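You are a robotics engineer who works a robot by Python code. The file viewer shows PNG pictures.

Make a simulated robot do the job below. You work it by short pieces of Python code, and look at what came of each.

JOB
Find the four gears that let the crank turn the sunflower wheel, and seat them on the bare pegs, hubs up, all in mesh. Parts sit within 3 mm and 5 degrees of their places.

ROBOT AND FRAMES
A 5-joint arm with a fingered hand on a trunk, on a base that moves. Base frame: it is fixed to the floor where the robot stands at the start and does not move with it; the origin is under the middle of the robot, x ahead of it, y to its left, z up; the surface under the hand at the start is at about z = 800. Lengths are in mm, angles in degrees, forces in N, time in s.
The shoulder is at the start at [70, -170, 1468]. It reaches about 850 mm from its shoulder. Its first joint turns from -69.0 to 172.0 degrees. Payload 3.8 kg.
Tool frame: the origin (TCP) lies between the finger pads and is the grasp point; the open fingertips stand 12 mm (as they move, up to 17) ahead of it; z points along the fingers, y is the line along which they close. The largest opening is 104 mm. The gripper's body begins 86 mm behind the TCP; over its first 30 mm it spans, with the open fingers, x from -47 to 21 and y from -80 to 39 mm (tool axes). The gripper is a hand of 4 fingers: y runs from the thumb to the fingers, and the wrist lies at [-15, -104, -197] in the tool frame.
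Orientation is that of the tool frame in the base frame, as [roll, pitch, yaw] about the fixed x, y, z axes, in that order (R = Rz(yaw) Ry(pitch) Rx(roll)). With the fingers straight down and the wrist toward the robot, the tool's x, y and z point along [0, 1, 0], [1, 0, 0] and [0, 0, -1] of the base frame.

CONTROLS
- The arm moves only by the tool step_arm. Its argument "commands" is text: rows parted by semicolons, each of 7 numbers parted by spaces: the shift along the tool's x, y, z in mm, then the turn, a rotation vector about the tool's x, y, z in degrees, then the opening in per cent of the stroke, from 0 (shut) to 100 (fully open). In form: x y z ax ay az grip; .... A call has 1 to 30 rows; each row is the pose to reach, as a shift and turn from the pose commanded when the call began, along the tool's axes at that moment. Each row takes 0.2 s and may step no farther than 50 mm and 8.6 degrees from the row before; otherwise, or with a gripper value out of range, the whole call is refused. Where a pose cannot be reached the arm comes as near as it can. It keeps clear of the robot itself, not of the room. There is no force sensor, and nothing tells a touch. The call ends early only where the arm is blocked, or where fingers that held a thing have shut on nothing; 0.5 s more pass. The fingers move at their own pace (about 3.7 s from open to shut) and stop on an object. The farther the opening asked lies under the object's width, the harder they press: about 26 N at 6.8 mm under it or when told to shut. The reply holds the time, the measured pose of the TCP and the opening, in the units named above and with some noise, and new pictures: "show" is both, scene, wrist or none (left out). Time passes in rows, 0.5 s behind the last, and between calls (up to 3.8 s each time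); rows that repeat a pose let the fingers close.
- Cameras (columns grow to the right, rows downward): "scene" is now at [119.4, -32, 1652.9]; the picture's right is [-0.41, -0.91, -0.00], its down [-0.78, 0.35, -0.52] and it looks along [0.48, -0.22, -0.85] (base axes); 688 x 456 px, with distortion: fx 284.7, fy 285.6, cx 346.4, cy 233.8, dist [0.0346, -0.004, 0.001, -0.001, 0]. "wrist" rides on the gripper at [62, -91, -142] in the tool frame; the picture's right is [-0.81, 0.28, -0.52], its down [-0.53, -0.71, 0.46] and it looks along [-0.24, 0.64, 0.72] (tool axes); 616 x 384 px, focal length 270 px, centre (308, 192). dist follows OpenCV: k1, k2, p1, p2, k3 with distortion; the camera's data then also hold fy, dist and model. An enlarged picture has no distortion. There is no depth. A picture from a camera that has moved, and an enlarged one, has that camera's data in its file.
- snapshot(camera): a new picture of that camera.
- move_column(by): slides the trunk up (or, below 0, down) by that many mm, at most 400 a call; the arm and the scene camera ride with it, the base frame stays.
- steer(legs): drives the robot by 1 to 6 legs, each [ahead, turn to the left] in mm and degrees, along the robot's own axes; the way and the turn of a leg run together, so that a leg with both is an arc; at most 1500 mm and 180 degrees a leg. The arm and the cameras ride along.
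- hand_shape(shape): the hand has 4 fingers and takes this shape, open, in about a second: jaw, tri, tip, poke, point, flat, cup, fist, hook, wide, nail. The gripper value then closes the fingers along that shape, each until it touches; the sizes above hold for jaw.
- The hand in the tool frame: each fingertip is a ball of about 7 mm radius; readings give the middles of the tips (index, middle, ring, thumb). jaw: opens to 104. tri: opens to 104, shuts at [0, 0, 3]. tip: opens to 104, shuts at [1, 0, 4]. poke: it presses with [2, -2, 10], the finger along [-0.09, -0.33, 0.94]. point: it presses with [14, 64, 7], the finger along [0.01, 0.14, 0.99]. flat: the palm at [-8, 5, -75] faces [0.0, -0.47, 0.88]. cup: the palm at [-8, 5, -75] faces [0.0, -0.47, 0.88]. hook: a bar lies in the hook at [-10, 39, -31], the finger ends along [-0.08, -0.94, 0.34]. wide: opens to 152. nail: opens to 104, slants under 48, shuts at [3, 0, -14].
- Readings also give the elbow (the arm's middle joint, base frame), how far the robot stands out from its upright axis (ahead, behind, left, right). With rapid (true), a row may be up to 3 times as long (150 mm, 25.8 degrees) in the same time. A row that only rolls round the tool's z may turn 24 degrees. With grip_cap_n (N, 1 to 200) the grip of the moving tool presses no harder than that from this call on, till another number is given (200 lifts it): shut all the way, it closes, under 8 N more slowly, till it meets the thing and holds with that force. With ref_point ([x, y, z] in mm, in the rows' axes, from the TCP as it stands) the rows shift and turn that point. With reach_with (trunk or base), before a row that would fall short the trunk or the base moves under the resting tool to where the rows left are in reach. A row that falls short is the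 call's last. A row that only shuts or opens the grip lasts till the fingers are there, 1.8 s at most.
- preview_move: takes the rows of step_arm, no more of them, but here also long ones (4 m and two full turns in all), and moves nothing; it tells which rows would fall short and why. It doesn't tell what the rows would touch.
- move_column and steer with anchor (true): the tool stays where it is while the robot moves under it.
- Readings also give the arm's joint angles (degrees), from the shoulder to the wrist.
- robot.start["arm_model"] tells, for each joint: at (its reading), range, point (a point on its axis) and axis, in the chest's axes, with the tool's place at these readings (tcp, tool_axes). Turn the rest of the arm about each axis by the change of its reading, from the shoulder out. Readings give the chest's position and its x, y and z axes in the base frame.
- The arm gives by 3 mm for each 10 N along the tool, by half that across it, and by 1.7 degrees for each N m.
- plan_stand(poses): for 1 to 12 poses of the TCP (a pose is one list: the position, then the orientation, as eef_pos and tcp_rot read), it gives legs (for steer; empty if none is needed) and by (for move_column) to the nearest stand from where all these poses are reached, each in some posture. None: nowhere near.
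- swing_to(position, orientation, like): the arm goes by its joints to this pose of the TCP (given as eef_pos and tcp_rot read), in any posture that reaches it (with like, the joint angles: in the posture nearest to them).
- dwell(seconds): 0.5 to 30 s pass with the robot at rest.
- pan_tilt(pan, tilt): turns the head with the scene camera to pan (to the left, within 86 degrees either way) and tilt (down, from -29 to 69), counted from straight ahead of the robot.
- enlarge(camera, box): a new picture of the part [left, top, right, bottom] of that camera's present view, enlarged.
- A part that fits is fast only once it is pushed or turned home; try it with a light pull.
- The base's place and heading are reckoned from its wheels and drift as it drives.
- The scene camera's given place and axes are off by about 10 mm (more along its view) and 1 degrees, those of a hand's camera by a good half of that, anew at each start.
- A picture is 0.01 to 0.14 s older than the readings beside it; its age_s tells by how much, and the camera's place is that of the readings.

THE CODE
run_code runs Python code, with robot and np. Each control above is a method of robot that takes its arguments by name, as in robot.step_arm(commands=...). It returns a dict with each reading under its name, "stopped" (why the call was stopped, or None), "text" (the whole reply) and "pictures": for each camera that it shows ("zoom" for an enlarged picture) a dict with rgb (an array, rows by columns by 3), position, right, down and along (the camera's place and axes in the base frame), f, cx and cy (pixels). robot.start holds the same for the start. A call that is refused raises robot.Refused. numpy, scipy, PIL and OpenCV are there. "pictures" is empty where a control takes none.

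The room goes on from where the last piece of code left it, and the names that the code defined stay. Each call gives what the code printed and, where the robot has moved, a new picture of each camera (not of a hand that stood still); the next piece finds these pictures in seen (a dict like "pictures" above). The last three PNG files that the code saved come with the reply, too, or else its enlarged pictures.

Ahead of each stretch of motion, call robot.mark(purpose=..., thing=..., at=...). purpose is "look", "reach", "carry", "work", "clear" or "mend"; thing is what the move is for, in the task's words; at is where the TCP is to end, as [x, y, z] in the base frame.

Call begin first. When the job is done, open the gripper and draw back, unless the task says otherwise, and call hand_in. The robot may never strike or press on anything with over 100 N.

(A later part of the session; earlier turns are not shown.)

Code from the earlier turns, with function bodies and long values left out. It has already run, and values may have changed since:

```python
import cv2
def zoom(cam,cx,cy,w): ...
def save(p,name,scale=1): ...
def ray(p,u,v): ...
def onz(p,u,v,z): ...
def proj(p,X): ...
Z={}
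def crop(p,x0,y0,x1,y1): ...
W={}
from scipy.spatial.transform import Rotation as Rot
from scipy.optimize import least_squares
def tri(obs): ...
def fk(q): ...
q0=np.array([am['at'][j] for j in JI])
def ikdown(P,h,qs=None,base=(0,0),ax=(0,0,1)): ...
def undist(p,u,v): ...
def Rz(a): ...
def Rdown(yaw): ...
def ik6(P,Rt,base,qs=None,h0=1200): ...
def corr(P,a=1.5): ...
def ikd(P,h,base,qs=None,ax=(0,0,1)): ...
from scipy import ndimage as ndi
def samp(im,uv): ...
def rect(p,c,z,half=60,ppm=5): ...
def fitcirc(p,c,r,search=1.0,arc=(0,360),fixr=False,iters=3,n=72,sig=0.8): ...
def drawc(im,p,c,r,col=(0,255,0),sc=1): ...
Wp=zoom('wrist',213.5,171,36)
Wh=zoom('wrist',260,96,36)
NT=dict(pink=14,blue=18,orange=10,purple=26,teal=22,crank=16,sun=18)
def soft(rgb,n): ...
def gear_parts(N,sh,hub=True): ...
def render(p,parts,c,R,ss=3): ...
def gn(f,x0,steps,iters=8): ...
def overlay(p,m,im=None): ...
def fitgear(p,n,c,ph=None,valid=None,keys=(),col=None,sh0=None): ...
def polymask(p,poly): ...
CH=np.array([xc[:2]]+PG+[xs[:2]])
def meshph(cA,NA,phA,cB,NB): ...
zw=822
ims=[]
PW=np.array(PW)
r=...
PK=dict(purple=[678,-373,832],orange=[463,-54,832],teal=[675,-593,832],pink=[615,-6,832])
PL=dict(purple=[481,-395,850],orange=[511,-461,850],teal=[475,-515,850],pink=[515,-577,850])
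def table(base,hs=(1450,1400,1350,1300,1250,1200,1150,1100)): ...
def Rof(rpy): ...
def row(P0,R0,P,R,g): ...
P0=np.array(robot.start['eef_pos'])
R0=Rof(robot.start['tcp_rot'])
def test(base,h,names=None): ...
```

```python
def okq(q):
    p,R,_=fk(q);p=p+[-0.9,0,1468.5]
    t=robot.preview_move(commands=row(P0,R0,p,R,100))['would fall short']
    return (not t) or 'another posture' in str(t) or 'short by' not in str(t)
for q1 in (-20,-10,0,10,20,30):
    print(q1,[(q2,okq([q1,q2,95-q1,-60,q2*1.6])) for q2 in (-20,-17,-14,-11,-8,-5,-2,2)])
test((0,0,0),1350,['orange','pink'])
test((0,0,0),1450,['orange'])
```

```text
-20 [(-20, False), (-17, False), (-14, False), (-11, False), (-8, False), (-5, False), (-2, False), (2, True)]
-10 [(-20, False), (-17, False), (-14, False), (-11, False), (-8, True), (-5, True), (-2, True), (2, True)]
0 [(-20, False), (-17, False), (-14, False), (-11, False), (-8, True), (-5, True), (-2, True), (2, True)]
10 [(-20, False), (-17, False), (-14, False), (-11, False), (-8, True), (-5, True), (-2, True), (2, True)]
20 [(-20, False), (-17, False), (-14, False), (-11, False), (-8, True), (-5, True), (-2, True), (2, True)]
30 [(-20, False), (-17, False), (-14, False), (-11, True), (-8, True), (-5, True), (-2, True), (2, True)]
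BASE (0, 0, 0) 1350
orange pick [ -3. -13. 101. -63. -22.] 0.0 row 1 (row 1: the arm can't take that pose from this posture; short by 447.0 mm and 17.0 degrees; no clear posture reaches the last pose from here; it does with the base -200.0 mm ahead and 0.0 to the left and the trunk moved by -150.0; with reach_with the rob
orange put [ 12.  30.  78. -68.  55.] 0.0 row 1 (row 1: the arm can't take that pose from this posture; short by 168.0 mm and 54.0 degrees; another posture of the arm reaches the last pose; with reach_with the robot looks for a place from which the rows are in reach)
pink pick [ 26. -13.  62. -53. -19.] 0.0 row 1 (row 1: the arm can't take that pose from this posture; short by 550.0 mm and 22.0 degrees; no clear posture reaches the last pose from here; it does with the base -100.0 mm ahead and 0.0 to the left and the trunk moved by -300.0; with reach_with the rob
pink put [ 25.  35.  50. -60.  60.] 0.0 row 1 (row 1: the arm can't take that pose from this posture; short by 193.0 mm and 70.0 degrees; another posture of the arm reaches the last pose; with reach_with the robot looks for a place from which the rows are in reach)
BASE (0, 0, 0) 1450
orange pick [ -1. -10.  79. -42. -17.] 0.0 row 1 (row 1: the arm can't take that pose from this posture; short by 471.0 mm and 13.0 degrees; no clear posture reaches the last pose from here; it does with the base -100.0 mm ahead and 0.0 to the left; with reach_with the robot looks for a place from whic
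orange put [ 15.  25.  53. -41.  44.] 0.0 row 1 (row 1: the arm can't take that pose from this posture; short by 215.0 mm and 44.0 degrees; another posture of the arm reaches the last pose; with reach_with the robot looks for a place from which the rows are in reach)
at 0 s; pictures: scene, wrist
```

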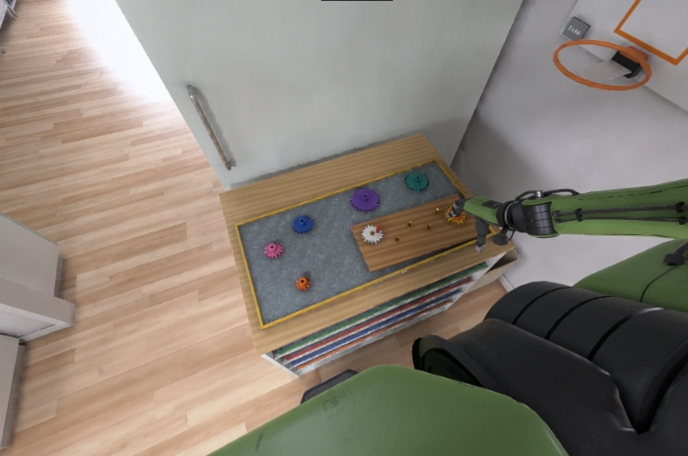

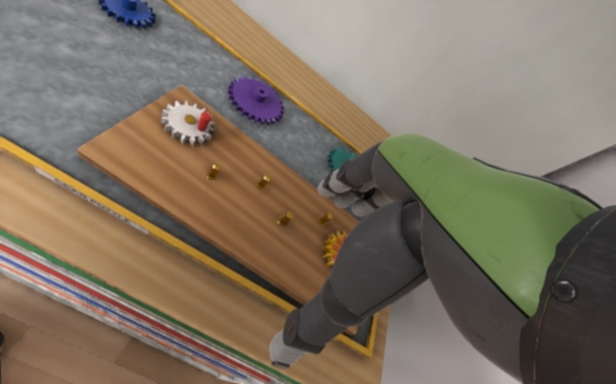

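```python
def table2(base,hs=(1485,1450,1400,1350,1300,1250,1200,1150,1100)):
    print('BASE',base)
    for n in PK:
      for nm,D in (('pick',PK),('put',PL)):
        s=''
        for h in hs:
            q,y,e,pts=ikd(np.array(D[n],float),h,base)
            if e<.5 and q[1]>-8: s+=f'{h}:{y:.0f}({q[1]:.0f},{q[2]:.0f},{q[3]:.0f}) '
        print(f' {n:7s}{nm:5s}',s)
for b in [(25,0,7),(0,0,7),(20,-80,17),(20,-160,28)]: table2(b)
```

```text
BASE (25, 0, 7)
 purple pick  1400:59(22,27,-33) 1350:55(24,49,-50) 1300:51(26,61,-62) 1250:48(27,70,-72) 1200:45(28,76,-82) 1150:43(29,80,-90) 1100:43(30,83,-97) 
 purple put   1485:55(28,69,-38) 1450:51(30,79,-47) 1400:43(34,90,-62) 1350:32(36,99,-78) 1300:17(37,104,-96) 1250:3(37,107,-113) 
 orange pick  1485:103(-5,78,-35) 1450:103(-5,87,-43) 1400:104(-6,99,-53) 1350:105(-7,109,-63) 1300:106(-8,118,-73) 
 orange put   1485:43(30,51,-36) 1450:38(32,63,-48) 1400:27(35,75,-64) 1350:13(37,82,-82) 1300:-3(38,85,-99) 1250:-19(38,84,-114) 
 teal   pick  1150:29(42,28,-62) 1100:28(44,35,-71) 
 teal   put   1485:31(34,48,-38) 1450:21(36,59,-52) 1400:-2(37,66,-76) 
 pink   pick  1485:106(-6,28,-21) 1450:107(-6,48,-34) 1400:108(-7,64,-47) 1350:109(-7,76,-58) 1300:110(-8,85,-68) 
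 pink   put   1450:22(36,20,-32) 1400:5(39,42,-58) 1350:-11(41,48,-76) 1300:-24(42,50,-90) 1250:-34(44,52,-101) 1200:-39(46,55,-110) 
BASE (0, 0, 7)
 purple pick  1350:57(23,36,-43) 1300:54(24,52,-57) 1250:51(26,61,-68) 1200:49(27,68,-77) 1150:47(28,73,-85) 1100:46(29,76,-92) 
 purple put   1485:55(27,64,-37) 1450:51(29,74,-47) 1400:44(32,86,-61) 1350:34(34,95,-76) 1300:23(36,101,-92) 1250:12(37,104,-107) 
 orange pick  1485:103(-4,73,-35) 1450:103(-5,83,-43) 1400:104(-5,95,-53) 1350:104(-6,105,-63) 1300:105(-7,114,-73) 1250:106(-7,121,-84) 1200:108(-8,128,-95) 1150:109(-8,133,-106) 
 orange put   1485:44(29,43,-33) 1450:39(31,57,-45) 1400:30(34,70,-61) 1350:19(36,78,-77) 1300:7(38,83,-92) 1250:-3(39,86,-105) 1200:-10(40,88,-115) 
 teal   pick  
 teal   put   1485:33(33,40,-34) 1450:25(35,53,-48) 1400:9(37,64,-69) 1350:-13(38,66,-89) 1300:-47(38,53,-107) 
 pink   pick  1450:106(-6,36,-29) 1400:107(-6,56,-44) 1350:108(-7,69,-55) 1300:109(-7,79,-65) 1250:109(-8,87,-75) 1200:110(-8,92,-83) 
 pink   put   1400:14(38,35,-50) 1350:1(40,46,-68) 1300:-10(42,51,-83) 1250:-18(44,55,-94) 1200:-23(46,59,-103) 1150:-24(48,63,-110) 1100:-22(51,68,-115) 
BASE (20, -80, 17)
 purple pick  1450:65(24,25,-26) 1400:60(26,51,-45) 1350:56(28,64,-59) 1300:51(30,74,-71) 1250:46(32,81,-81) 1200:42(33,86,-91) 1150:39(35,89,-100) 1100:37(36,92,-107) 
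 purple put   1485:69(30,78,-36) 1450:65(33,88,-44) 1400:57(37,99,-59) 1350:39(39,108,-80) 1300:10(37,110,-109) 
 orange pick  1485:113(-5,77,-35) 1450:114(-6,87,-43) 1400:114(-6,98,-53) 1350:115(-7,109,-63) 1300:116(-8,117,-73) 
 orange put   1485:53(33,67,-38) 1450:46(36,77,-50) 1400:25(37,86,-74) 
 teal   pick  1300:23(42,24,-52) 1250:15(44,37,-68) 1200:9(46,44,-79) 1150:7(48,50,-87) 1100:7(50,54,-94) 
 teal   put   1485:42(37,66,-40) 1450:8(36,71,-71) 
 pink   pick  1485:113(-4,27,-20) 1450:114(-4,47,-34) 1400:114(-4,64,-47) 1350:115(-5,76,-57) 1300:115(-5,85,-67) 1250:116(-6,92,-77) 1200:117(-6,98,-86) 1150:117(-6,102,-94) 1100:117(-6,105,-102) 
 pink   put   1485:21(37,39,-42) 1450:-9(37,39,-65) 1400:-44(39,17,-79) 1350:-61(42,7,-86) 
BASE (20, -160, 28)
 purple pick  1485:72(26,27,-22) 1450:68(28,47,-37) 1400:62(30,64,-52) 1350:55(33,74,-67) 1300:46(35,82,-80) 1250:38(37,87,-93) 1200:32(38,91,-104) 1150:28(40,94,-113) 
 purple put   1485:87(32,84,-30) 1450:85(37,93,-36) 1400:80(43,105,-47) 1350:58(45,116,-73) 
 orange pick  1485:123(-4,76,-35) 1450:123(-4,85,-43) 1400:124(-5,97,-53) 1350:125(-6,107,-63) 1300:126(-6,116,-73) 1250:127(-7,124,-84) 1200:128(-7,130,-95) 1150:129(-7,135,-107) 
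 orange put   1485:72(37,76,-32) 1450:66(41,86,-42) 
 teal   pick  1350:7(43,26,-61) 1300:-7(46,31,-77) 1250:-18(48,34,-89) 1200:-24(50,38,-99) 1150:-27(52,44,-108) 1100:-25(55,50,-114) 
 teal   put   1485:6(34,71,-73) 1450:32(41,86,-62) 1400:63(57,97,-43) 1350:60(75,107,-48) 
 pink   pick  1485:119(-1,23,-19) 1450:119(-1,46,-33) 1400:119(-1,63,-46) 1350:120(-1,75,-57) 1300:120(-1,84,-67) 1250:120(-1,92,-76) 1200:120(-1,98,-85) 1150:120(-1,102,-94) 1100:120(-1,105,-102) 
 pink   put   1350:63(81,92,-32)
at 0 s; pictures: none, as the robot has not moved
```

```python
def tips_world(r):
    return np.array(r['fingertips'])@Rof(r['tcp_rot']).T+np.array(r['eef_pos'])
def drawballs(p,X,im=None,r=7,col=(0,255,0)):
    im=p['rgb'].copy() if im is None else im
    for x in X:
        d=x-p['position'];d/=np.linalg.norm(d);a=np.cross(d,[0.3,0.5,1]);a/=np.linalg.norm(a);b=np.cross(d,a)
        t=np.linspace(0,2*np.pi,40)[:,None];P=x+r*(a*np.cos(t)+b*np.sin(t))
        cv2.polylines(im,[(proj(p,P)*16).astype(np.int32)],True,col,1,cv2.LINE_AA,4)
    return im
X=tips_world(robot.start)
F0=dict(wi=zoom('wrist',350,195,100),wt=zoom('wrist',295,345,100),s=zoom('scene',468,230,90))
save(np.hstack([drawballs(F0['wi'],X),drawballs(F0['wt'],X)]),'a.png');save(drawballs(F0['s'],X),'b.png',1.5)
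table2((0,0,0),hs=(1400,1350,1325,1300,1275,1250))
q,y,e,_=ikd(np.array([678,-373,900.]),1300,(0,0,0));print(q,y,e)
for s in np.linspace(0,1,9):
    p,R,pts=fk(q0+(q-q0)*s);print(p+[0,0,1468],R[:,2],pts[2]+[0,0,1468])
```

```text
BASE (0, 0, 0)
 purple pick  1350:64(16,19,-33) 1325:62(17,35,-44) 1300:61(17,44,-51) 1275:60(18,50,-57) 1250:59(18,55,-62) 
 purple put   1400:51(25,83,-57) 1350:45(27,93,-69) 1325:43(28,97,-75) 1300:40(29,101,-82) 1275:37(30,104,-88) 1250:34(31,106,-94) 
 orange pick  
 orange put   1400:41(28,67,-55) 1350:35(30,78,-68) 1325:32(31,82,-74) 1300:29(32,85,-80) 1275:26(33,88,-85) 1250:23(34,91,-91) 
 teal   pick  
 teal   put   1400:28(33,66,-58) 1350:19(35,75,-72) 1325:14(36,78,-79) 1300:10(37,81,-86) 1275:5(37,83,-92) 1250:1(38,85,-98) 
 pink   pick  
 pink   put   1400:27(33,34,-43) 1350:19(35,50,-60) 1325:15(36,55,-67) 1300:12(37,59,-73) 1275:9(38,63,-79) 1250:6(39,65,-84) 
[ 40.63  18.44  58.49 -65.97  23.54] 58.572518261599825 8.999999767667082e-06
[ 348.  -486.2 1007.9] [ 0. -0. -1.] [  71.8 -508.1 1432.5]
[ 390.91 -548.56 1028.68] [ 0.15 -0.16 -0.98] [  46.   -501.4  1396.03]
[ 417.82 -595.69 1040.96] [ 0.21 -0.28 -0.94] [  37.21 -487.36 1350.52]
[ 438.93 -621.4  1040.25] [ 0.21 -0.35 -0.91] [  47.68 -466.3  1302.68]
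[ 464.98 -621.52 1028.99] [ 0.17 -0.36 -0.92] [  77.17 -438.67 1259.61]
[ 503.44 -594.37 1015.54] [ 0.12 -0.31 -0.94] [ 122.95 -405.09 1227.91]
[ 555.86 -541.09 1011.21] [ 0.08 -0.21 -0.97] [ 180.14 -366.3  1212.81]
[ 617.34 -465.37 1026.57] [ 0.04 -0.1  -0.99] [ 242.3  -323.14 1217.56]
[ 678. -373. 1068.] [ 0.  0. -1.] [ 302.23 -276.58 1242.92]
at 0 s; pictures: a.png, b.png
```

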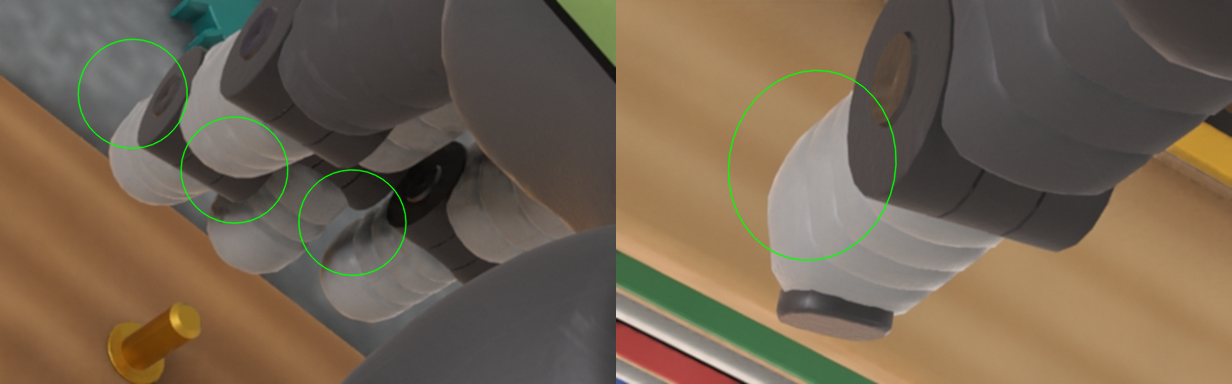

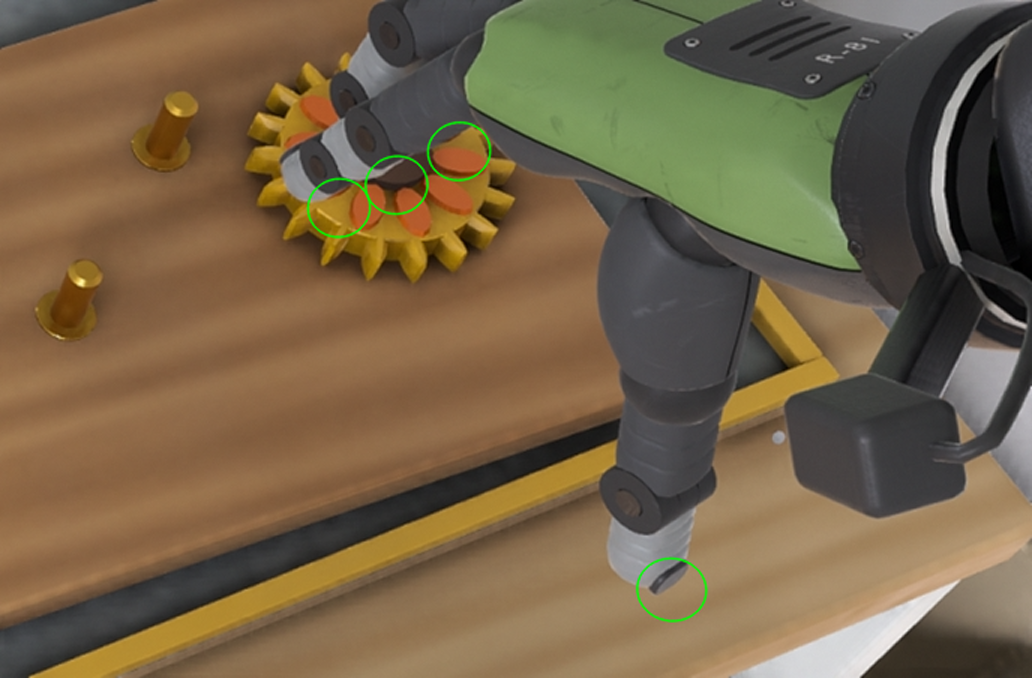

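```python
LOG=[robot.start]
def show(r):
    LOG.append(r)
    print({k:r.get(k) for k in ('stopped','t','eef_pos','tcp_rot','gripper_width','fingertips','joint angles','chest position','robot x, y, heading')})
    return r
q,y,e,_=ikd(np.array([678,-373,905.]),1270,(-1,0,0));print(q,y,e)
robot.mark(purpose='reach',thing='purple gear',at=[678,-373,835])
show(robot.hand_shape(shape='tri'))
r=show(robot.swing_to(position=[678,-373,905+198.5],orientation=[180,0,float(y)],like=[q[0],q[1],0,q[2],0,q[3],q[4]]))
print(r['text'])
```

```text
[ 41.98  18.97  63.03 -72.    23.71] 57.71756506473181 8.999999856484948e-06
{'stopped': None, 't': 0.9, 'eef_pos': [347.4, -486.3, 1008.2], 'tcp_rot': [180.0, 0.0, 89.9], 'gripper_width': 102.2, 'fingertips': [[9.6, 58.1, 2.2], [-9.0, 59.1, 3.6], [-24.7, -6.4, -49.9], [-0.6, -59.1, 2.2]], 'joint angles': [-53.0, 86.6, 0.0, 97.4, 0.0, -7.4, 86.6], 'chest position': [-0.9, -0.0, 1468.5], 'robot x, y, heading': [-1.2, -1.3, 0.2]}
{'stopped': None, 't': 4.9, 'eef_pos': [677.0, -373.4, 1103.4], 'tcp_rot': [-180.0, -0.1, 57.5], 'gripper_width': 102.2, 'fingertips': [[9.6, 58.1, 2.2], [-9.0, 59.1, 3.6], [-25.3, -7.4, -54.8], [0.2, -60.6, 2.1]], 'joint angles': [41.7, 19.0, 0.0, 63.5, 0.0, -72.2, 23.9], 'chest position': [-1.0, -0.0, 1468.6], 'robot x, y, heading': [-1.2, -1.3, 0.2]}
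t: 4.9
eef_pos: [677.0, -373.4, 1103.4]
tcp_rot: [-180.0, -0.1, 57.5]
gripper_width: 102.2
shape: tri
fingertips: [[9.6, 58.1, 2.2], [-9.0, 59.1, 3.6], [-25.3, -7.4, -54.8], [0.2, -60.6, 2.1]]
joint angles: [41.7, 19.0, 0.0, 63.5, 0.0, -72.2, 23.9]
elbow: [304.3, -278.5, 1250.4]
trunk travel left (down, up): [-921.0, 19.0]
robot x, y, heading: [-1.2, -1.3, 0.2]
stands out: [742.0, 272.0, 309.0, 429.0]
chest position: [-1.0, -0.0, 1468.6]
chest axes: [[1.0, 0.0, 0.0001], [0.0, 1.0, 0.0003], [-0.0001, -0.0003, 1.0]]
head pan, tilt: [-24.4, 58.5]
at 5 s; pictures: scene, wrist
```

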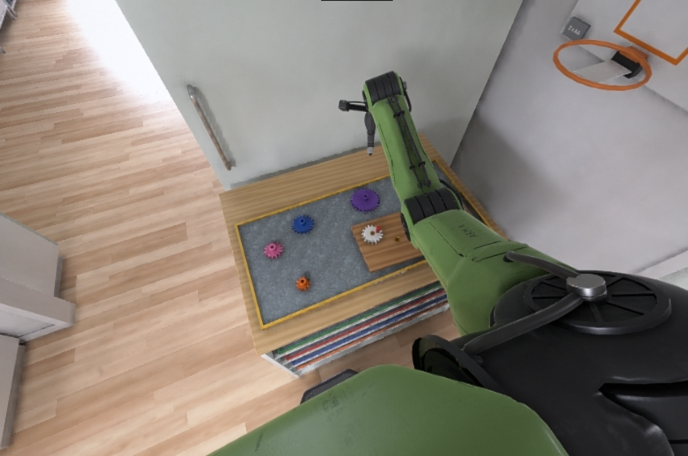

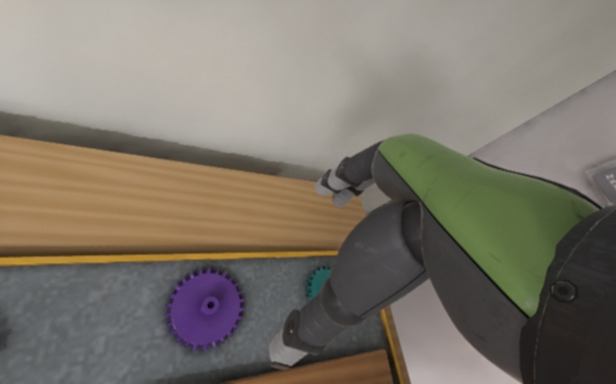

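```python
CAL=dict(wrist=np.zeros(6),scene=np.zeros(6))
def camname(p): return p['cam']
def fix(p,cal=None):
    x=CAL[p['cam']] if cal is None else cal
    A=np.stack([p['right'],p['down'],p['along']],1);U,_,Vt=np.linalg.svd(A);A=U@Vt
    B=A@Rot.from_rotvec(np.radians(x[3:])).as_matrix()
    o=dict(p);o.update(position=p['position']+A@x[:3],right=B[:,0],down=B[:,1],along=B[:,2],raw=p);return o
_zoom=zoom
def zoom(cam,u,v,w):
    Wd,H=(688,456) if cam=='scene' else (616,384);h=w*H/Wd
    u=min(max(u,w/2),Wd-w/2);v=min(max(v,h/2),H-h/2)
    p=_zoom(cam,u,v,w);p['cam']=cam;p['k']=len(LOG)-1;return p
def snap(cam):
    p=robot.snapshot(camera=cam)['pictures'][cam];p['cam']=cam;p['k']=len(LOG)-1;return p
def zat(cam,X,w):
    u,v=proj(fix(snap(cam)),X);return zoom(cam,u,v,w)
for p in list(Z.values())+[F0['s']]: p['cam']='scene';p['k']=0
for p in list(W.values())+[F0['wi'],F0['wt'],Wp,Wh]: p['cam']='wrist';p['k']=0
def edgepts(p,c,r,search=0.5,n=48,arc=(0,360),tol=0.2):
    im=ndi.gaussian_filter(p['rgb'].astype(float),(.8,.8,0));a=np.radians(np.linspace(arc[0],arc[1],n,endpoint=False))
    D=np.stack([np.cos(a),np.sin(a),0*a],-1);s=np.linspace(-search,search,41)
    uv=proj(p,c+D[:,None,:]*(r+s)[None,:,None]);v=samp(im,uv)
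    g=ndi.gaussian_filter1d(np.linalg.norm(np.gradient(v,axis=1),axis=-1),1.5,axis=1);k=g.argmax(1)
    q=uv[np.arange(n),k];h,w=im.shape[:2]
    ok=(np.abs(s[k])<tol)&(g.max(1)>0.25*np.median(g.max(1)))&(q[:,0]>2)&(q[:,0]<w-3)&(q[:,1]>2)&(q[:,1]<h-3)
    return q[ok]
A1=dict(pur=zoom('wrist',207,309,150),hub=zoom('wrist',210,306,70),teal=zoom('wrist',322,284,80),wi=zoom('wrist',350,195,100),wt=zoom('wrist',295,345,100),s=zoom('scene',368,135,90))
X=tips_world(LOG[-1])
save(np.vstack([np.hstack([A1['pur']['rgb'],A1['hub']['rgb']]),np.hstack([drawballs(A1['wi'],X),drawballs(A1['wt'],X)])]),'a.png');save(drawballs(A1['s'],X),'b.png')
print([p['position'] for p in A1.values()],[p['along']*1000 for p in A1.values()])
```

```text
[array([ 634.2, -273.4, 1244.8]), array([ 634.2, -273.4, 1244.8]), array([ 634.2, -273.4, 1244.8]), array([ 634.2, -273.4, 1244.8]), array([ 634.2, -273.4, 1244.8]), array([ 119.2,  -32. , 1653. ])] [array([ 415.7, -549.1, -725.1]), array([ 415.7, -549.1, -725.1]), array([ 415.7, -549.1, -725.1]), array([ 415.7, -549.1, -725.1]), array([ 415.7, -549.1, -725.1]), array([ 475.7, -215.6, -852.8])]
at 5 s; pictures: a.png, b.png
```

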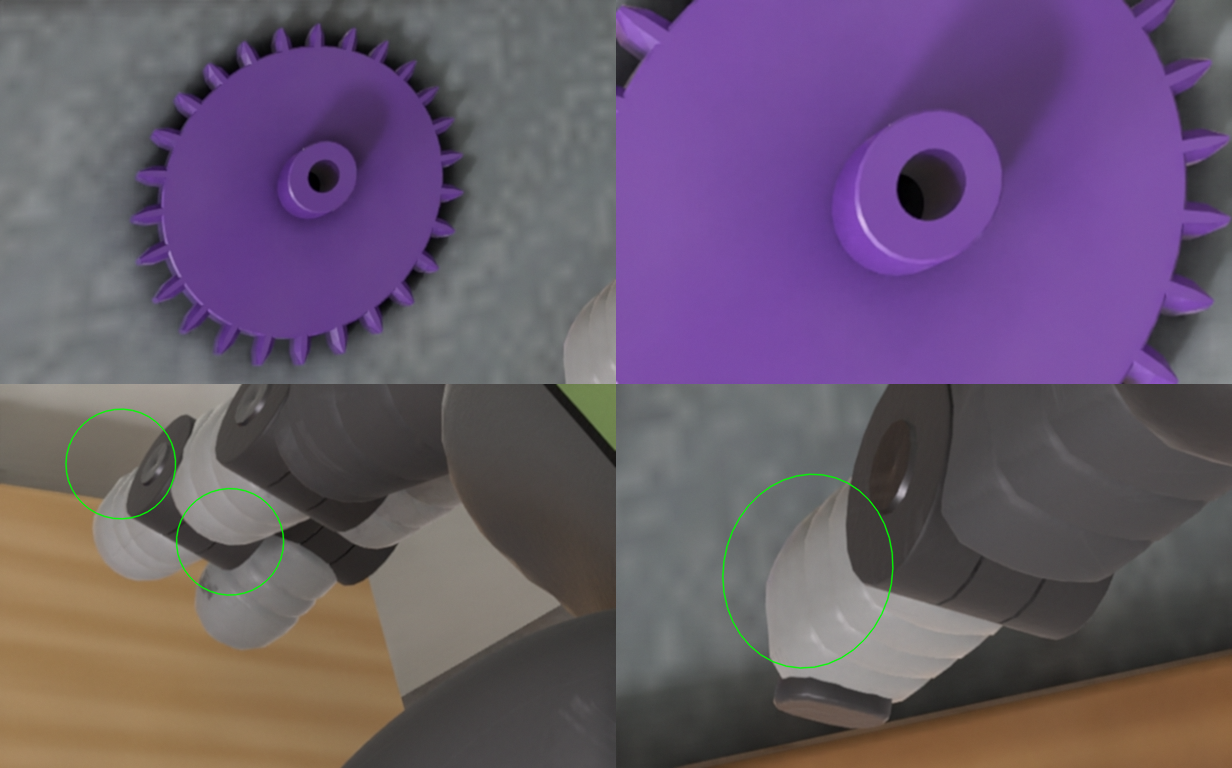

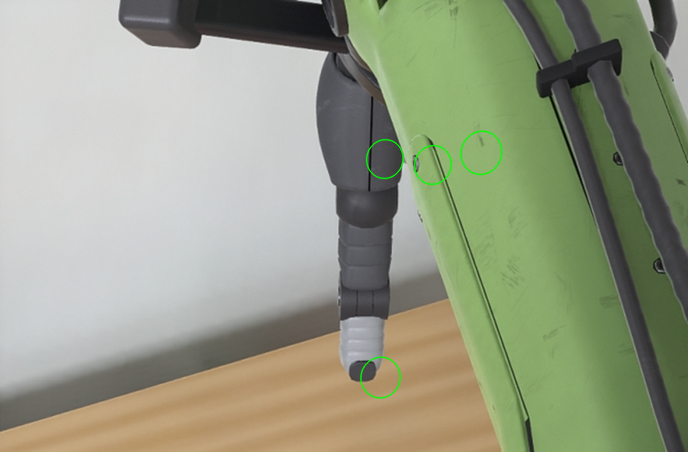

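```python
r=show(robot.move_column(by=-198))
A2=dict(pur=zat('wrist',[678,-373,820],240),hub=zat('wrist',[678,-373,835],90),s=zat('scene',[678,-373,850],110))
save(np.hstack([A2['pur']['rgb'],A2['hub']['rgb']]),'a.png');save(drawballs(A2['s'],tips_world(r)),'b.png')
```

```text
{'stopped': None, 't': 7.9, 'eef_pos': [678.0, -373.1, 906.0], 'tcp_rot': [179.9, -0.1, 57.5], 'gripper_width': 102.2, 'fingertips': [[9.6, 58.1, 2.2], [-9.0, 59.1, 3.6], [-25.3, -7.4, -54.8], [0.2, -60.6, 2.1]], 'joint angles': [41.7, 19.0, 0.0, 63.7, 0.0, -72.3, 23.9], 'chest position': [-0.1, 0.4, 1270.2], 'robot x, y, heading': [-1.2, -1.3, 0.2]}
at 8 s; pictures: scene, wrist, a.png, b.png
```

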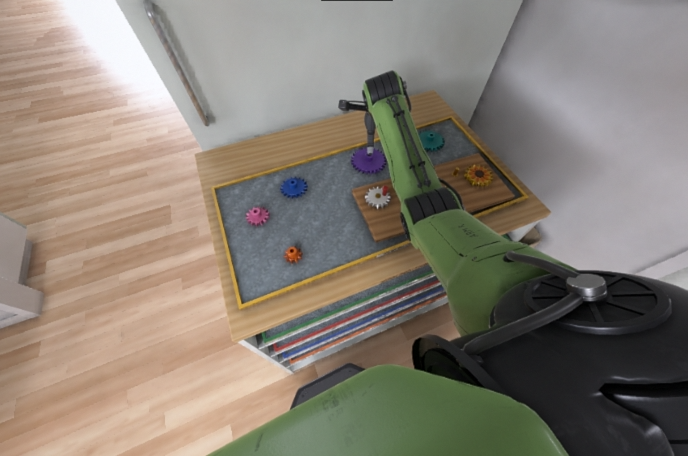

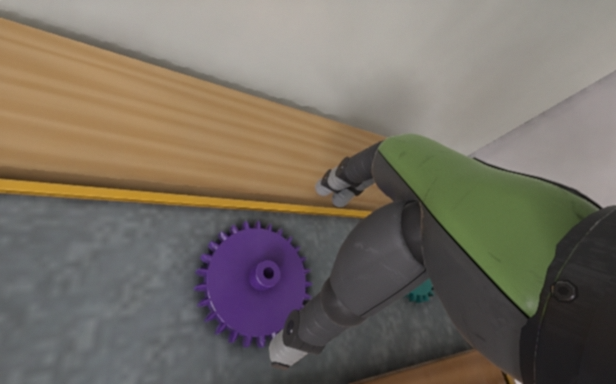

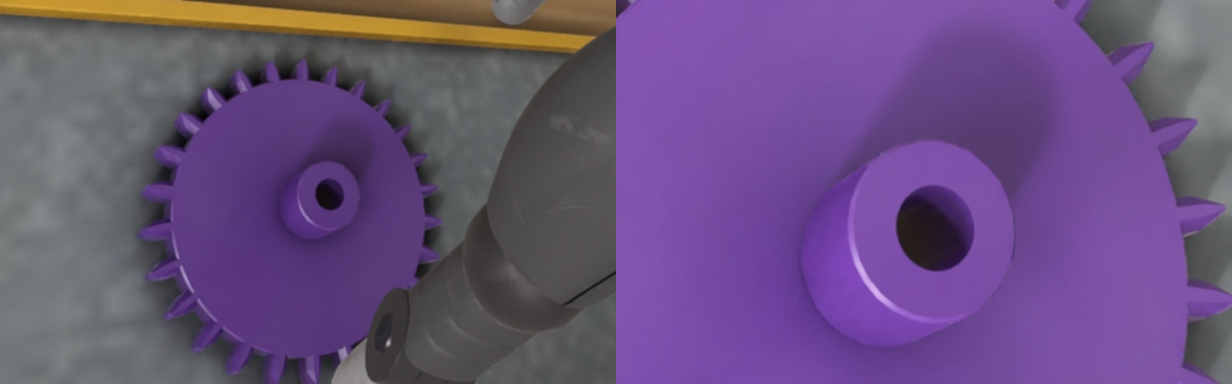

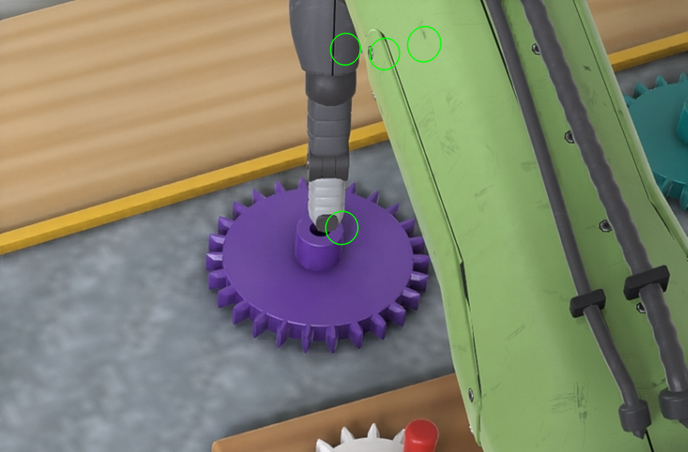

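```python
Z2={n:zoom('scene',u,v,75) for n,(u,v) in dict(pink=(257,215),blue=(294,187),orange=(292,254),teal=(431,140),crank=(378,197),sun=(470,174)).items()}
PRM=dict(zh=838.,rh=5.25,hh=18.,m=4.0,ded=4.8,zp=845.,rp=3.45,zf=821.,rf=8.9,zc=833.,zcap=837.,rcap=8.)
XY=dict(pink=[615,-6],blue=[671,-128],orange=[463,-54],purple=[678,-373],teal=[675,-593],p1=[481,-395],p2=[511,-461],p3=[475,-515],p4=[515,-577],crank=[531,-327],sun=[478,-629])
XY={k:np.array(v,float) for k,v in XY.items()}
def circ(n,kind,prm=None,xy=None):
    P=prm or PRM;xy=(xy or XY)[n];g=n.split('@')[0]
    if kind=='hole': z,r=P['zh'],P['rh']
    elif kind=='root': z,r=(P['zc'] if g in('crank','sun') else P['zh']-P['hh']),P['m']*NT[g]/2-P['ded']
    elif kind=='top': z,r=P['zp'],P['rp']
    elif kind=='fl': z,r=P['zf'],P['rf']
    elif kind=='cap': z,r=P['zcap'],P['rcap']
    return np.r_[xy,z],r
OBS=[];TIPS=[]
def addobs(p,n,kind,uv=None,c=None,search=1.0,arc=(0,360),vis=None,keep=True):
    q=fix(p);c0,r=circ(n,kind)
    if c is None: c=c0 if uv is None else onz(q,uv[0],uv[1],c0[2])
    big=kind=='root'
    c,r2,e=fitcirc(q,c,r,search=search,arc=arc,n=200 if big else 72,iters=4)
    pts=edgepts(q,c,r2,arc=arc,n=160 if big else 48,tol=.25 if big else .2)
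    if keep: OBS.append((p,n,kind,pts))
    print(p['cam'],p['k'],n,kind,c-c0,round(r2,2),round(e,3),len(pts))
    if vis is not None:
        uvc=proj(q,c);rad=np.abs(pts-uvc).max()*1.25;M=np.array([[100/rad,0,100-uvc[0]*100/rad],[0,100/rad,100-uvc[1]*100/rad]])
        im=cv2.warpAffine(p['rgb'],M,(200,200),flags=cv2.INTER_CUBIC)
        for a in pts@M[:,:2].T+M[:,2]: cv2.circle(im,(int(round(a[0])),int(round(a[1]))),1,(0,255,0),-1)
        vis.append(im)
    return c
def sheet(vis,name,k=7):
    v=vis+[np.zeros_like(vis[0])]*(-len(vis)%k);save(np.vstack([np.hstack(v[i:i+k]) for i in range(0,len(v),k)]),name)
vis=[]
for n,uv in dict(pink=(335,195),blue=(333,195),orange=(338,199),purple=(338,187),teal=(353,184)).items(): addobs(Z[n],n,'hole',uv,vis=vis)
for n,uv in dict(p1=(159.5,325),p2=(279,187),p3=(467.5,209),p4=(549.5,64.5)).items(): addobs(Z['pegs'],n,'top',uv,search=.7,vis=vis)
for p,n,uv in ((W['pegs12'],'p1',(167.5,115.5)),(W['pegs12'],'p2',(479,186.5)),(W['pegs34'],'p3',(219,160.5)),(W['pegs34'],'p4',(466,164))): addobs(p,n,'top',uv,search=.7,vis=vis)
addobs(Wh,'purple','hole',(340,124),vis=vis);addobs(A1['hub'],'purple','hole',(315,184),vis=vis);addobs(A2['hub'],'purple','hole',(319,228),vis=vis)
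sheet(vis,'a.png',8)
save(np.vstack([np.hstack([Z2[n]['rgb'][76:376,120:570] for n in ns]) for ns in (('pink','blue','orange'),('teal','crank','sun'))]),'b.png')
```

```text
scene 0 pink hole [13.62  8.7   0.  ] 5.3 0.024 48
scene 0 blue hole [13.88  8.06  0.  ] 5.29 0.023 48
scene 0 orange hole [12.89  7.39  0.  ] 5.29 0.024 48
scene 0 purple hole [14.03  5.31  0.  ] 5.28 0.05 44
scene 0 teal hole [14.08  4.03  0.  ] 5.27 0.041 46
scene 0 p1 top [10.86  6.46  0.  ] 3.44 0.022 44
scene 0 p2 top [12.68  6.11  0.  ] 3.46 0.028 40
scene 0 p3 top [13.64  5.22  0.  ] 3.44 0.034 40
scene 0 p4 top [13.35  7.41  0.  ] 4.39 0.041 18
wrist 0 p1 top [-0.83 -0.58  0.  ] 3.8 0.036 26
wrist 0 p2 top [-0.41 -0.24  0.  ] 3.49 0.041 30
wrist 0 p3 top [-0.11 -0.26  0.  ] 3.4 0.021 44
wrist 0 p4 top [-0.52  0.77  0.  ] 3.4 0.024 44
wrist 0 purple hole [-1.34 -6.4   0.  ] 5.28 0.022 48
wrist 2 purple hole [-0.89 -2.75  0.  ] 5.19 0.017 48
wrist 3 purple hole [-4.93  0.63  0.  ] 5.11 0.014 48
at 8 s; pictures: a.png, b.png
```

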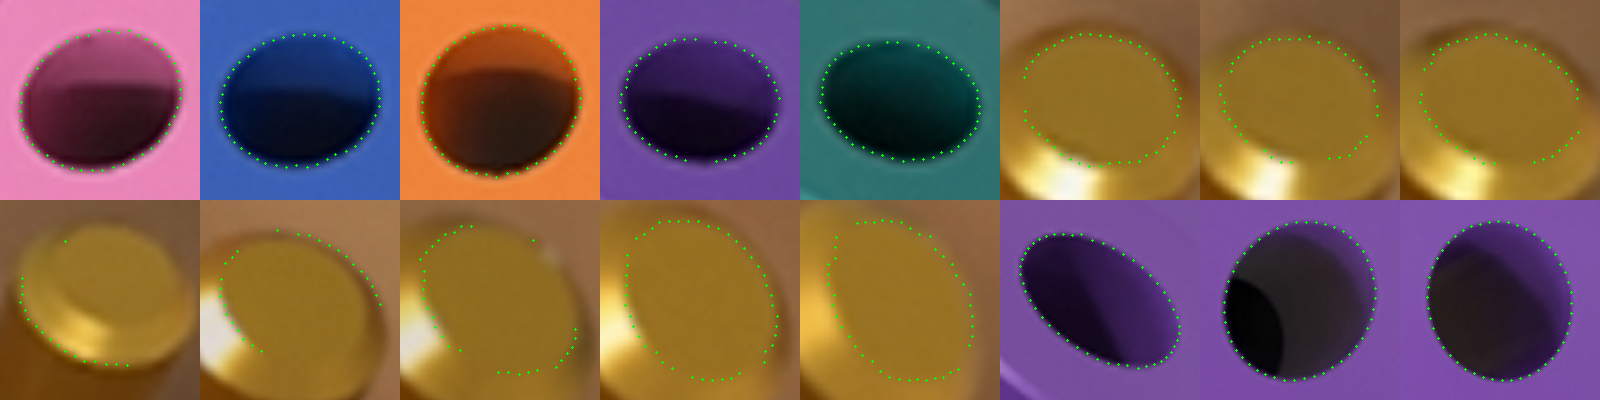

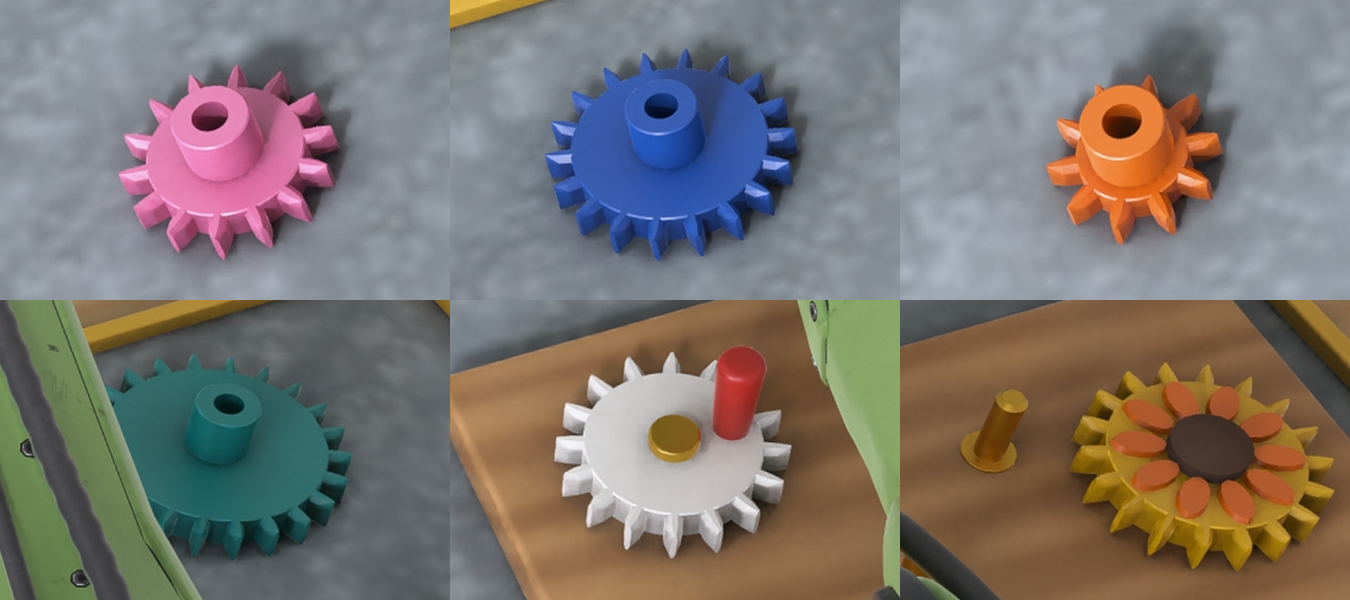

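```python
def fittop(q,c,r):
    im=ndi.gaussian_filter(q['rgb'].astype(float),(.7,.7,0));c=np.array(c,float)
    a=np.linspace(0,2*np.pi,48,endpoint=False);D=np.stack([np.cos(a),np.sin(a),0*a],-1)
    for it in range(4):
        s=np.linspace(r*.45,r*1.55,100);uv=proj(q,c+D[:,None,:]*s[None,:,None]);v=samp(im,uv)
        col=np.median(v[:,:15].reshape(-1,3),0);dep=np.linalg.norm(v-col,axis=-1)
        g=ndi.gaussian_filter1d(np.linalg.norm(np.gradient(v,axis=1),axis=-1),2,axis=1);K=[]
        for i in range(48):
            w=np.where(dep[i]>9)[0];k=w[0] if len(w) else 99
            while k<98 and g[i,k+1]>g[i,k]:k+=1
            while 0<k<99 and g[i,k-1]>g[i,k]:k-=1
            K.append(k)
        K=np.array(K);e=s[K]-r
        sol=least_squares(lambda x:D[:,:2]@x[:2]+x[2]-e,np.zeros(3),loss='cauchy',f_scale=.1);c[:2]+=sol.x[:2]
    ok=np.abs(sol.fun)<.2
    return c,r+sol.x[2],float(np.median(np.abs(sol.fun))),uv[np.arange(48),K][ok]
def addobs(p,n,kind,uv=None,c=None,search=1.0,arc=(0,360),vis=None,keep=True):
    q=fix(p);c0,r=circ(n,kind)
    if c is None: c=c0 if uv is None else onz(q,uv[0],uv[1],c0[2])
    big=kind=='root'
    if kind in('top','cap'): c,r2,e,pts=fittop(q,c,r)
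    else:
        c,r2,e=fitcirc(q,c,r,search=search,arc=arc,n=200 if big else 72,iters=4)
        pts=edgepts(q,c,r2,arc=arc,n=160 if big else 48,tol=.25 if big else .2)
    if keep: OBS.append((p,n,kind,pts))
    print(p['cam'],p['k'],n,kind,c-c0,round(r2,2),round(e,3),len(pts))
    if vis is not None:
        uvc=proj(q,c);rad=np.abs(pts-uvc).max()*(1.6 if kind=='top' else 1.2);M=np.array([[100/rad,0,100-uvc[0]*100/rad],[0,100/rad,100-uvc[1]*100/rad]])
        im=cv2.warpAffine(p['rgb'],M,(200,200),flags=cv2.INTER_CUBIC)
        for a in pts@M[:,:2].T+M[:,2]: cv2.circle(im,(int(round(a[0])),int(round(a[1]))),1,(0,255,0),-1)
        vis.append(im)
    return c
OBS[:]=[o for o in OBS if o[2]!='top'];vis=[]
for n,uv in dict(p1=(159.5,325),p2=(279,187),p3=(467.5,209),p4=(549.5,64.5)).items(): addobs(Z['pegs'],n,'top',uv,vis=vis)
for p,n,uv in ((Wp,'p1',(367,104)),(W['pegs12'],'p2',(479,186.5)),(W['pegs34'],'p3',(219,160.5)),(W['pegs34'],'p4',(466,164)),(Z2['sun'],'p4',(1013-900+120,399-300+76))): addobs(p,n,'top',uv,vis=vis)
for n,uv in dict(pink=(209,116),blue=(210,105),orange=(222,120),teal=(228,104)).items(): addobs(Z2[n],n,'hole',(uv[0]+120,uv[1]+76),vis=vis)
PRM['rcap']=7.6
for p,uv in ((Z['crank'],(347,214)),(Z2['crank'],(225+120,135+76)),(W['crank'],(312,123))): addobs(p,'crank','cap',uv,vis=vis)
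sheet(vis,'a.png',8)
X0=tips_world(LOG[0]);X2=tips_world(LOG[2])
TIPS=[(F0['wi'],X0[0],(162,152),.7),(F0['wi'],X0[1],(260,222),.7),(F0['wi'],X0[2],(373,270),.7),(A1['wi'],X2[0],(146,144),.7),(A1['wi'],X2[1],(248,213),.7),(A1['wt'],X2[3],(232,250),1.2),
      (F0['s'],X0[0],(310/1.5,172/1.5),1.5),(F0['s'],X0[3],(646/1.5,555/1.5),1.5),(A1['s'],X2[3],(362,358),1.5)]
def ba(verbose=True):
    ns=sorted({o[1] for o in OBS});ks=sorted({o[0]['k'] for o in OBS if o[0]['cam']=='wrist'});pk=list(PRM)
    x0=np.r_[CAL['wrist'],CAL['scene'],[PRM[k] for k in pk],np.ravel([XY[n] for n in ns]),np.zeros(6*len(ks))]
    def un(x):
        i=12+len(pk);j=i+2*len(ns)
        return dict(wrist=x[:6],scene=x[6:12]),dict(zip(pk,x[12:i])),dict(zip(ns,x[i:j].reshape(-1,2))),dict(zip(ks,x[j:].reshape(-1,6)))
    def f(x,parts=False):
        cal,prm,xy,dk=un(x);R=[]
        for p,n,kind,pts in OBS:
            q=fix(p,cal[p['cam']]+(dk[p['k']] if p['cam']=='wrist' else 0));c,r=circ(n,kind,prm,xy)
            d=q['along']+np.outer((pts[:,0]-p['cx'])/p['f'],q['right'])+np.outer((pts[:,1]-p['cy'])/p['f'],q['down'])
            P=q['position']+d*((c[2]-q['position'][2])/d[:,2])[:,None]
            R.append((np.linalg.norm(P-c,axis=1)-r)/(0.5 if p['cam']=='wrist' else 0.8))
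        for p,X,uv,s in TIPS:
            q=fix(p,cal[p['cam']]);R.append((proj(q,X)-uv)/p['f']*((X-q['position'])@q['along'])/s)
        if parts: return R
        R+=[x[:6]/[4,4,6,.5,.5,.5],x[6:12]/[8,8,12,1,1,1],(x[12:12+len(pk)]-x0[12:12+len(pk)])/50]+[v/[.3,.3,.3,.05,.05,.05] for v in dk.values()]
        return np.concatenate(R)
    s=least_squares(f,x0,x_scale='jac');cal,prm,xy,dk=un(s.x);sd=np.sqrt(np.diag(np.linalg.inv(s.jac.T@s.jac)))
    CAL.update(cal);PRM.update(prm);XY.update(xy);sc,sp,sx,_=un(sd)
    if verbose:
        for k in cal: print(k,cal[k],'+-',sc[k])
        print({k:(round(float(v),2),round(float(sp[k]),2)) for k,v in prm.items()});print({k:v for k,v in xy.items()});print(dk)
        R=f(s.x,True);print([(o[0]['cam'][0],o[0]['k'],o[1],o[2],round(float(r.std()),2)) for o,r in zip(OBS,R)]);print(R[len(OBS):])
ba()
```

```text
scene 0 p1 top [10.85  6.44  0.  ] 3.44 0.046 43
scene 0 p2 top [12.71  6.1   0.  ] 3.48 0.051 43
scene 0 p3 top [13.64  5.22  0.  ] 3.46 0.058 42
scene 0 p4 top [14.39  5.66  0.  ] 3.5 0.068 39
wrist 0 p1 top [-1.09 -0.42  0.  ] 3.49 0.028 39
wrist 0 p2 top [-0.47 -0.18  0.  ] 3.43 0.085 40
wrist 0 p3 top [-0.13 -0.25  0.  ] 3.43 0.042 43
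wrist 0 p4 top [-0.54  0.77  0.  ] 3.43 0.044 46
scene 3 p4 top [14.28  4.43  0.  ] 3.52 0.068 38
scene 3 pink hole [12.37  9.2   0.  ] 5.28 0.032 48
scene 3 blue hole [12.96  8.49  0.  ] 5.31 0.028 47
scene 3 orange hole [11.46  7.96  0.  ] 5.31 0.023 48
scene 3 teal hole [13.32  3.82  0.  ] 5.29 0.049 48
scene 0 crank cap [11.19  7.39  0.  ] 7.52 0.129 32
scene 3 crank cap [10.88  7.26  0.  ] 7.49 0.063 35
wrist 0 crank cap [-0.33 -0.91  0.  ] 7.44 0.055 37
wrist [-2.27 -9.19 -4.91 -0.5  -0.4  -0.44] +- [0.54 0.51 1.28 0.1  0.11 0.1 ]
scene [ 2.74  0.17  0.16 -0.49  0.23  0.31] +- [1.42 1.04 1.53 0.04 0.07 0.1 ]
{'zh': (835.71, 1.03), 'rh': (5.27, 0.03), 'hh': (18.0, 50.0), 'm': (4.0, 50.0), 'ded': (4.8, 50.0), 'zp': (849.05, 0.98), 'rp': (3.42, 0.03), 'zf': (821.0, 50.0), 'rf': (8.9, 50.0), 'zc': (833.0, 50.0), 'zcap': (839.93, 0.98), 'rcap': (7.39, 0.06)}
{'blue': array([ 674.71, -123.39]), 'crank': array([ 528.82, -319.7 ]), 'orange': array([467.71, -48.95]), 'p1': array([ 478.21, -387.37]), 'p2': array([ 508.92, -452.95]), 'p3': array([ 473.97, -507.18]), 'p4': array([ 513.58, -567.86]), 'pink': array([619.9,  -0.8]), 'purple': array([ 679.55, -370.02]), 'teal': array([ 674.76, -589.83])}
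{0: array([-0.04,  0.1 , -0.06, -0.01,  0.  , -0.01]), 2: array([-0.1 ,  0.15, -0.1 , -0.04, -0.02, -0.  ]), 3: array([ 0.08, -0.33,  0.13,  0.04,  0.01,  0.  ])}
[('s', 0, 'pink', 'hole', 0.08), ('s', 0, 'blue', 'hole', 0.08), ('s', 0, 'orange', 'hole', 0.08), ('s', 0, 'purple', 'hole', 0.13), ('s', 0, 'teal', 'hole', 0.1), ('w', 0, 'purple', 'hole', 0.09), ('w', 2, 'purple', 'hole', 0.05), ('w', 3, 'purple', 'hole', 0.07), ('s', 0, 'p1', 'top', 0.15), ('s', 0, 'p2', 'top', 0.1), ('s', 0, 'p3', 'top', 0.12), ('s', 0, 'p4', 'top', 0.12), ('w', 0, 'p1', 'top', 0.09), ('w', 0, 'p2', 'top', 0.19), ('w', 0, 'p3', 'top', 0.13), ('w', 0, 'p4', 'top', 0.16), ('s', 3, 'p4', 'top', 0.12), ('s', 3, 'pink', 'hole', 0.08), ('s', 3, 'blue', 'hole', 0.08), ('s', 3, 'orange', 'hole', 0.06), ('s', 3, 'teal', 'hole', 0.11), ('s', 0, 'crank', 'cap', 0.13), ('s', 3, 'crank', 'cap', 0.1), ('w', 0, 'crank', 'cap', 0.17)]
[array([-0.52, -0.11]), array([-0.43,  0.57]), array([-0.06,  1.33]), array([ 0.33, -1.07]), array([1.08, 0.03]), array([-0.16, -0.9 ]), array([0.3 , 0.07]), array([-0.39, -0.48]), array([-0.25, -0.59])]
at 8 s; pictures: a.png
```

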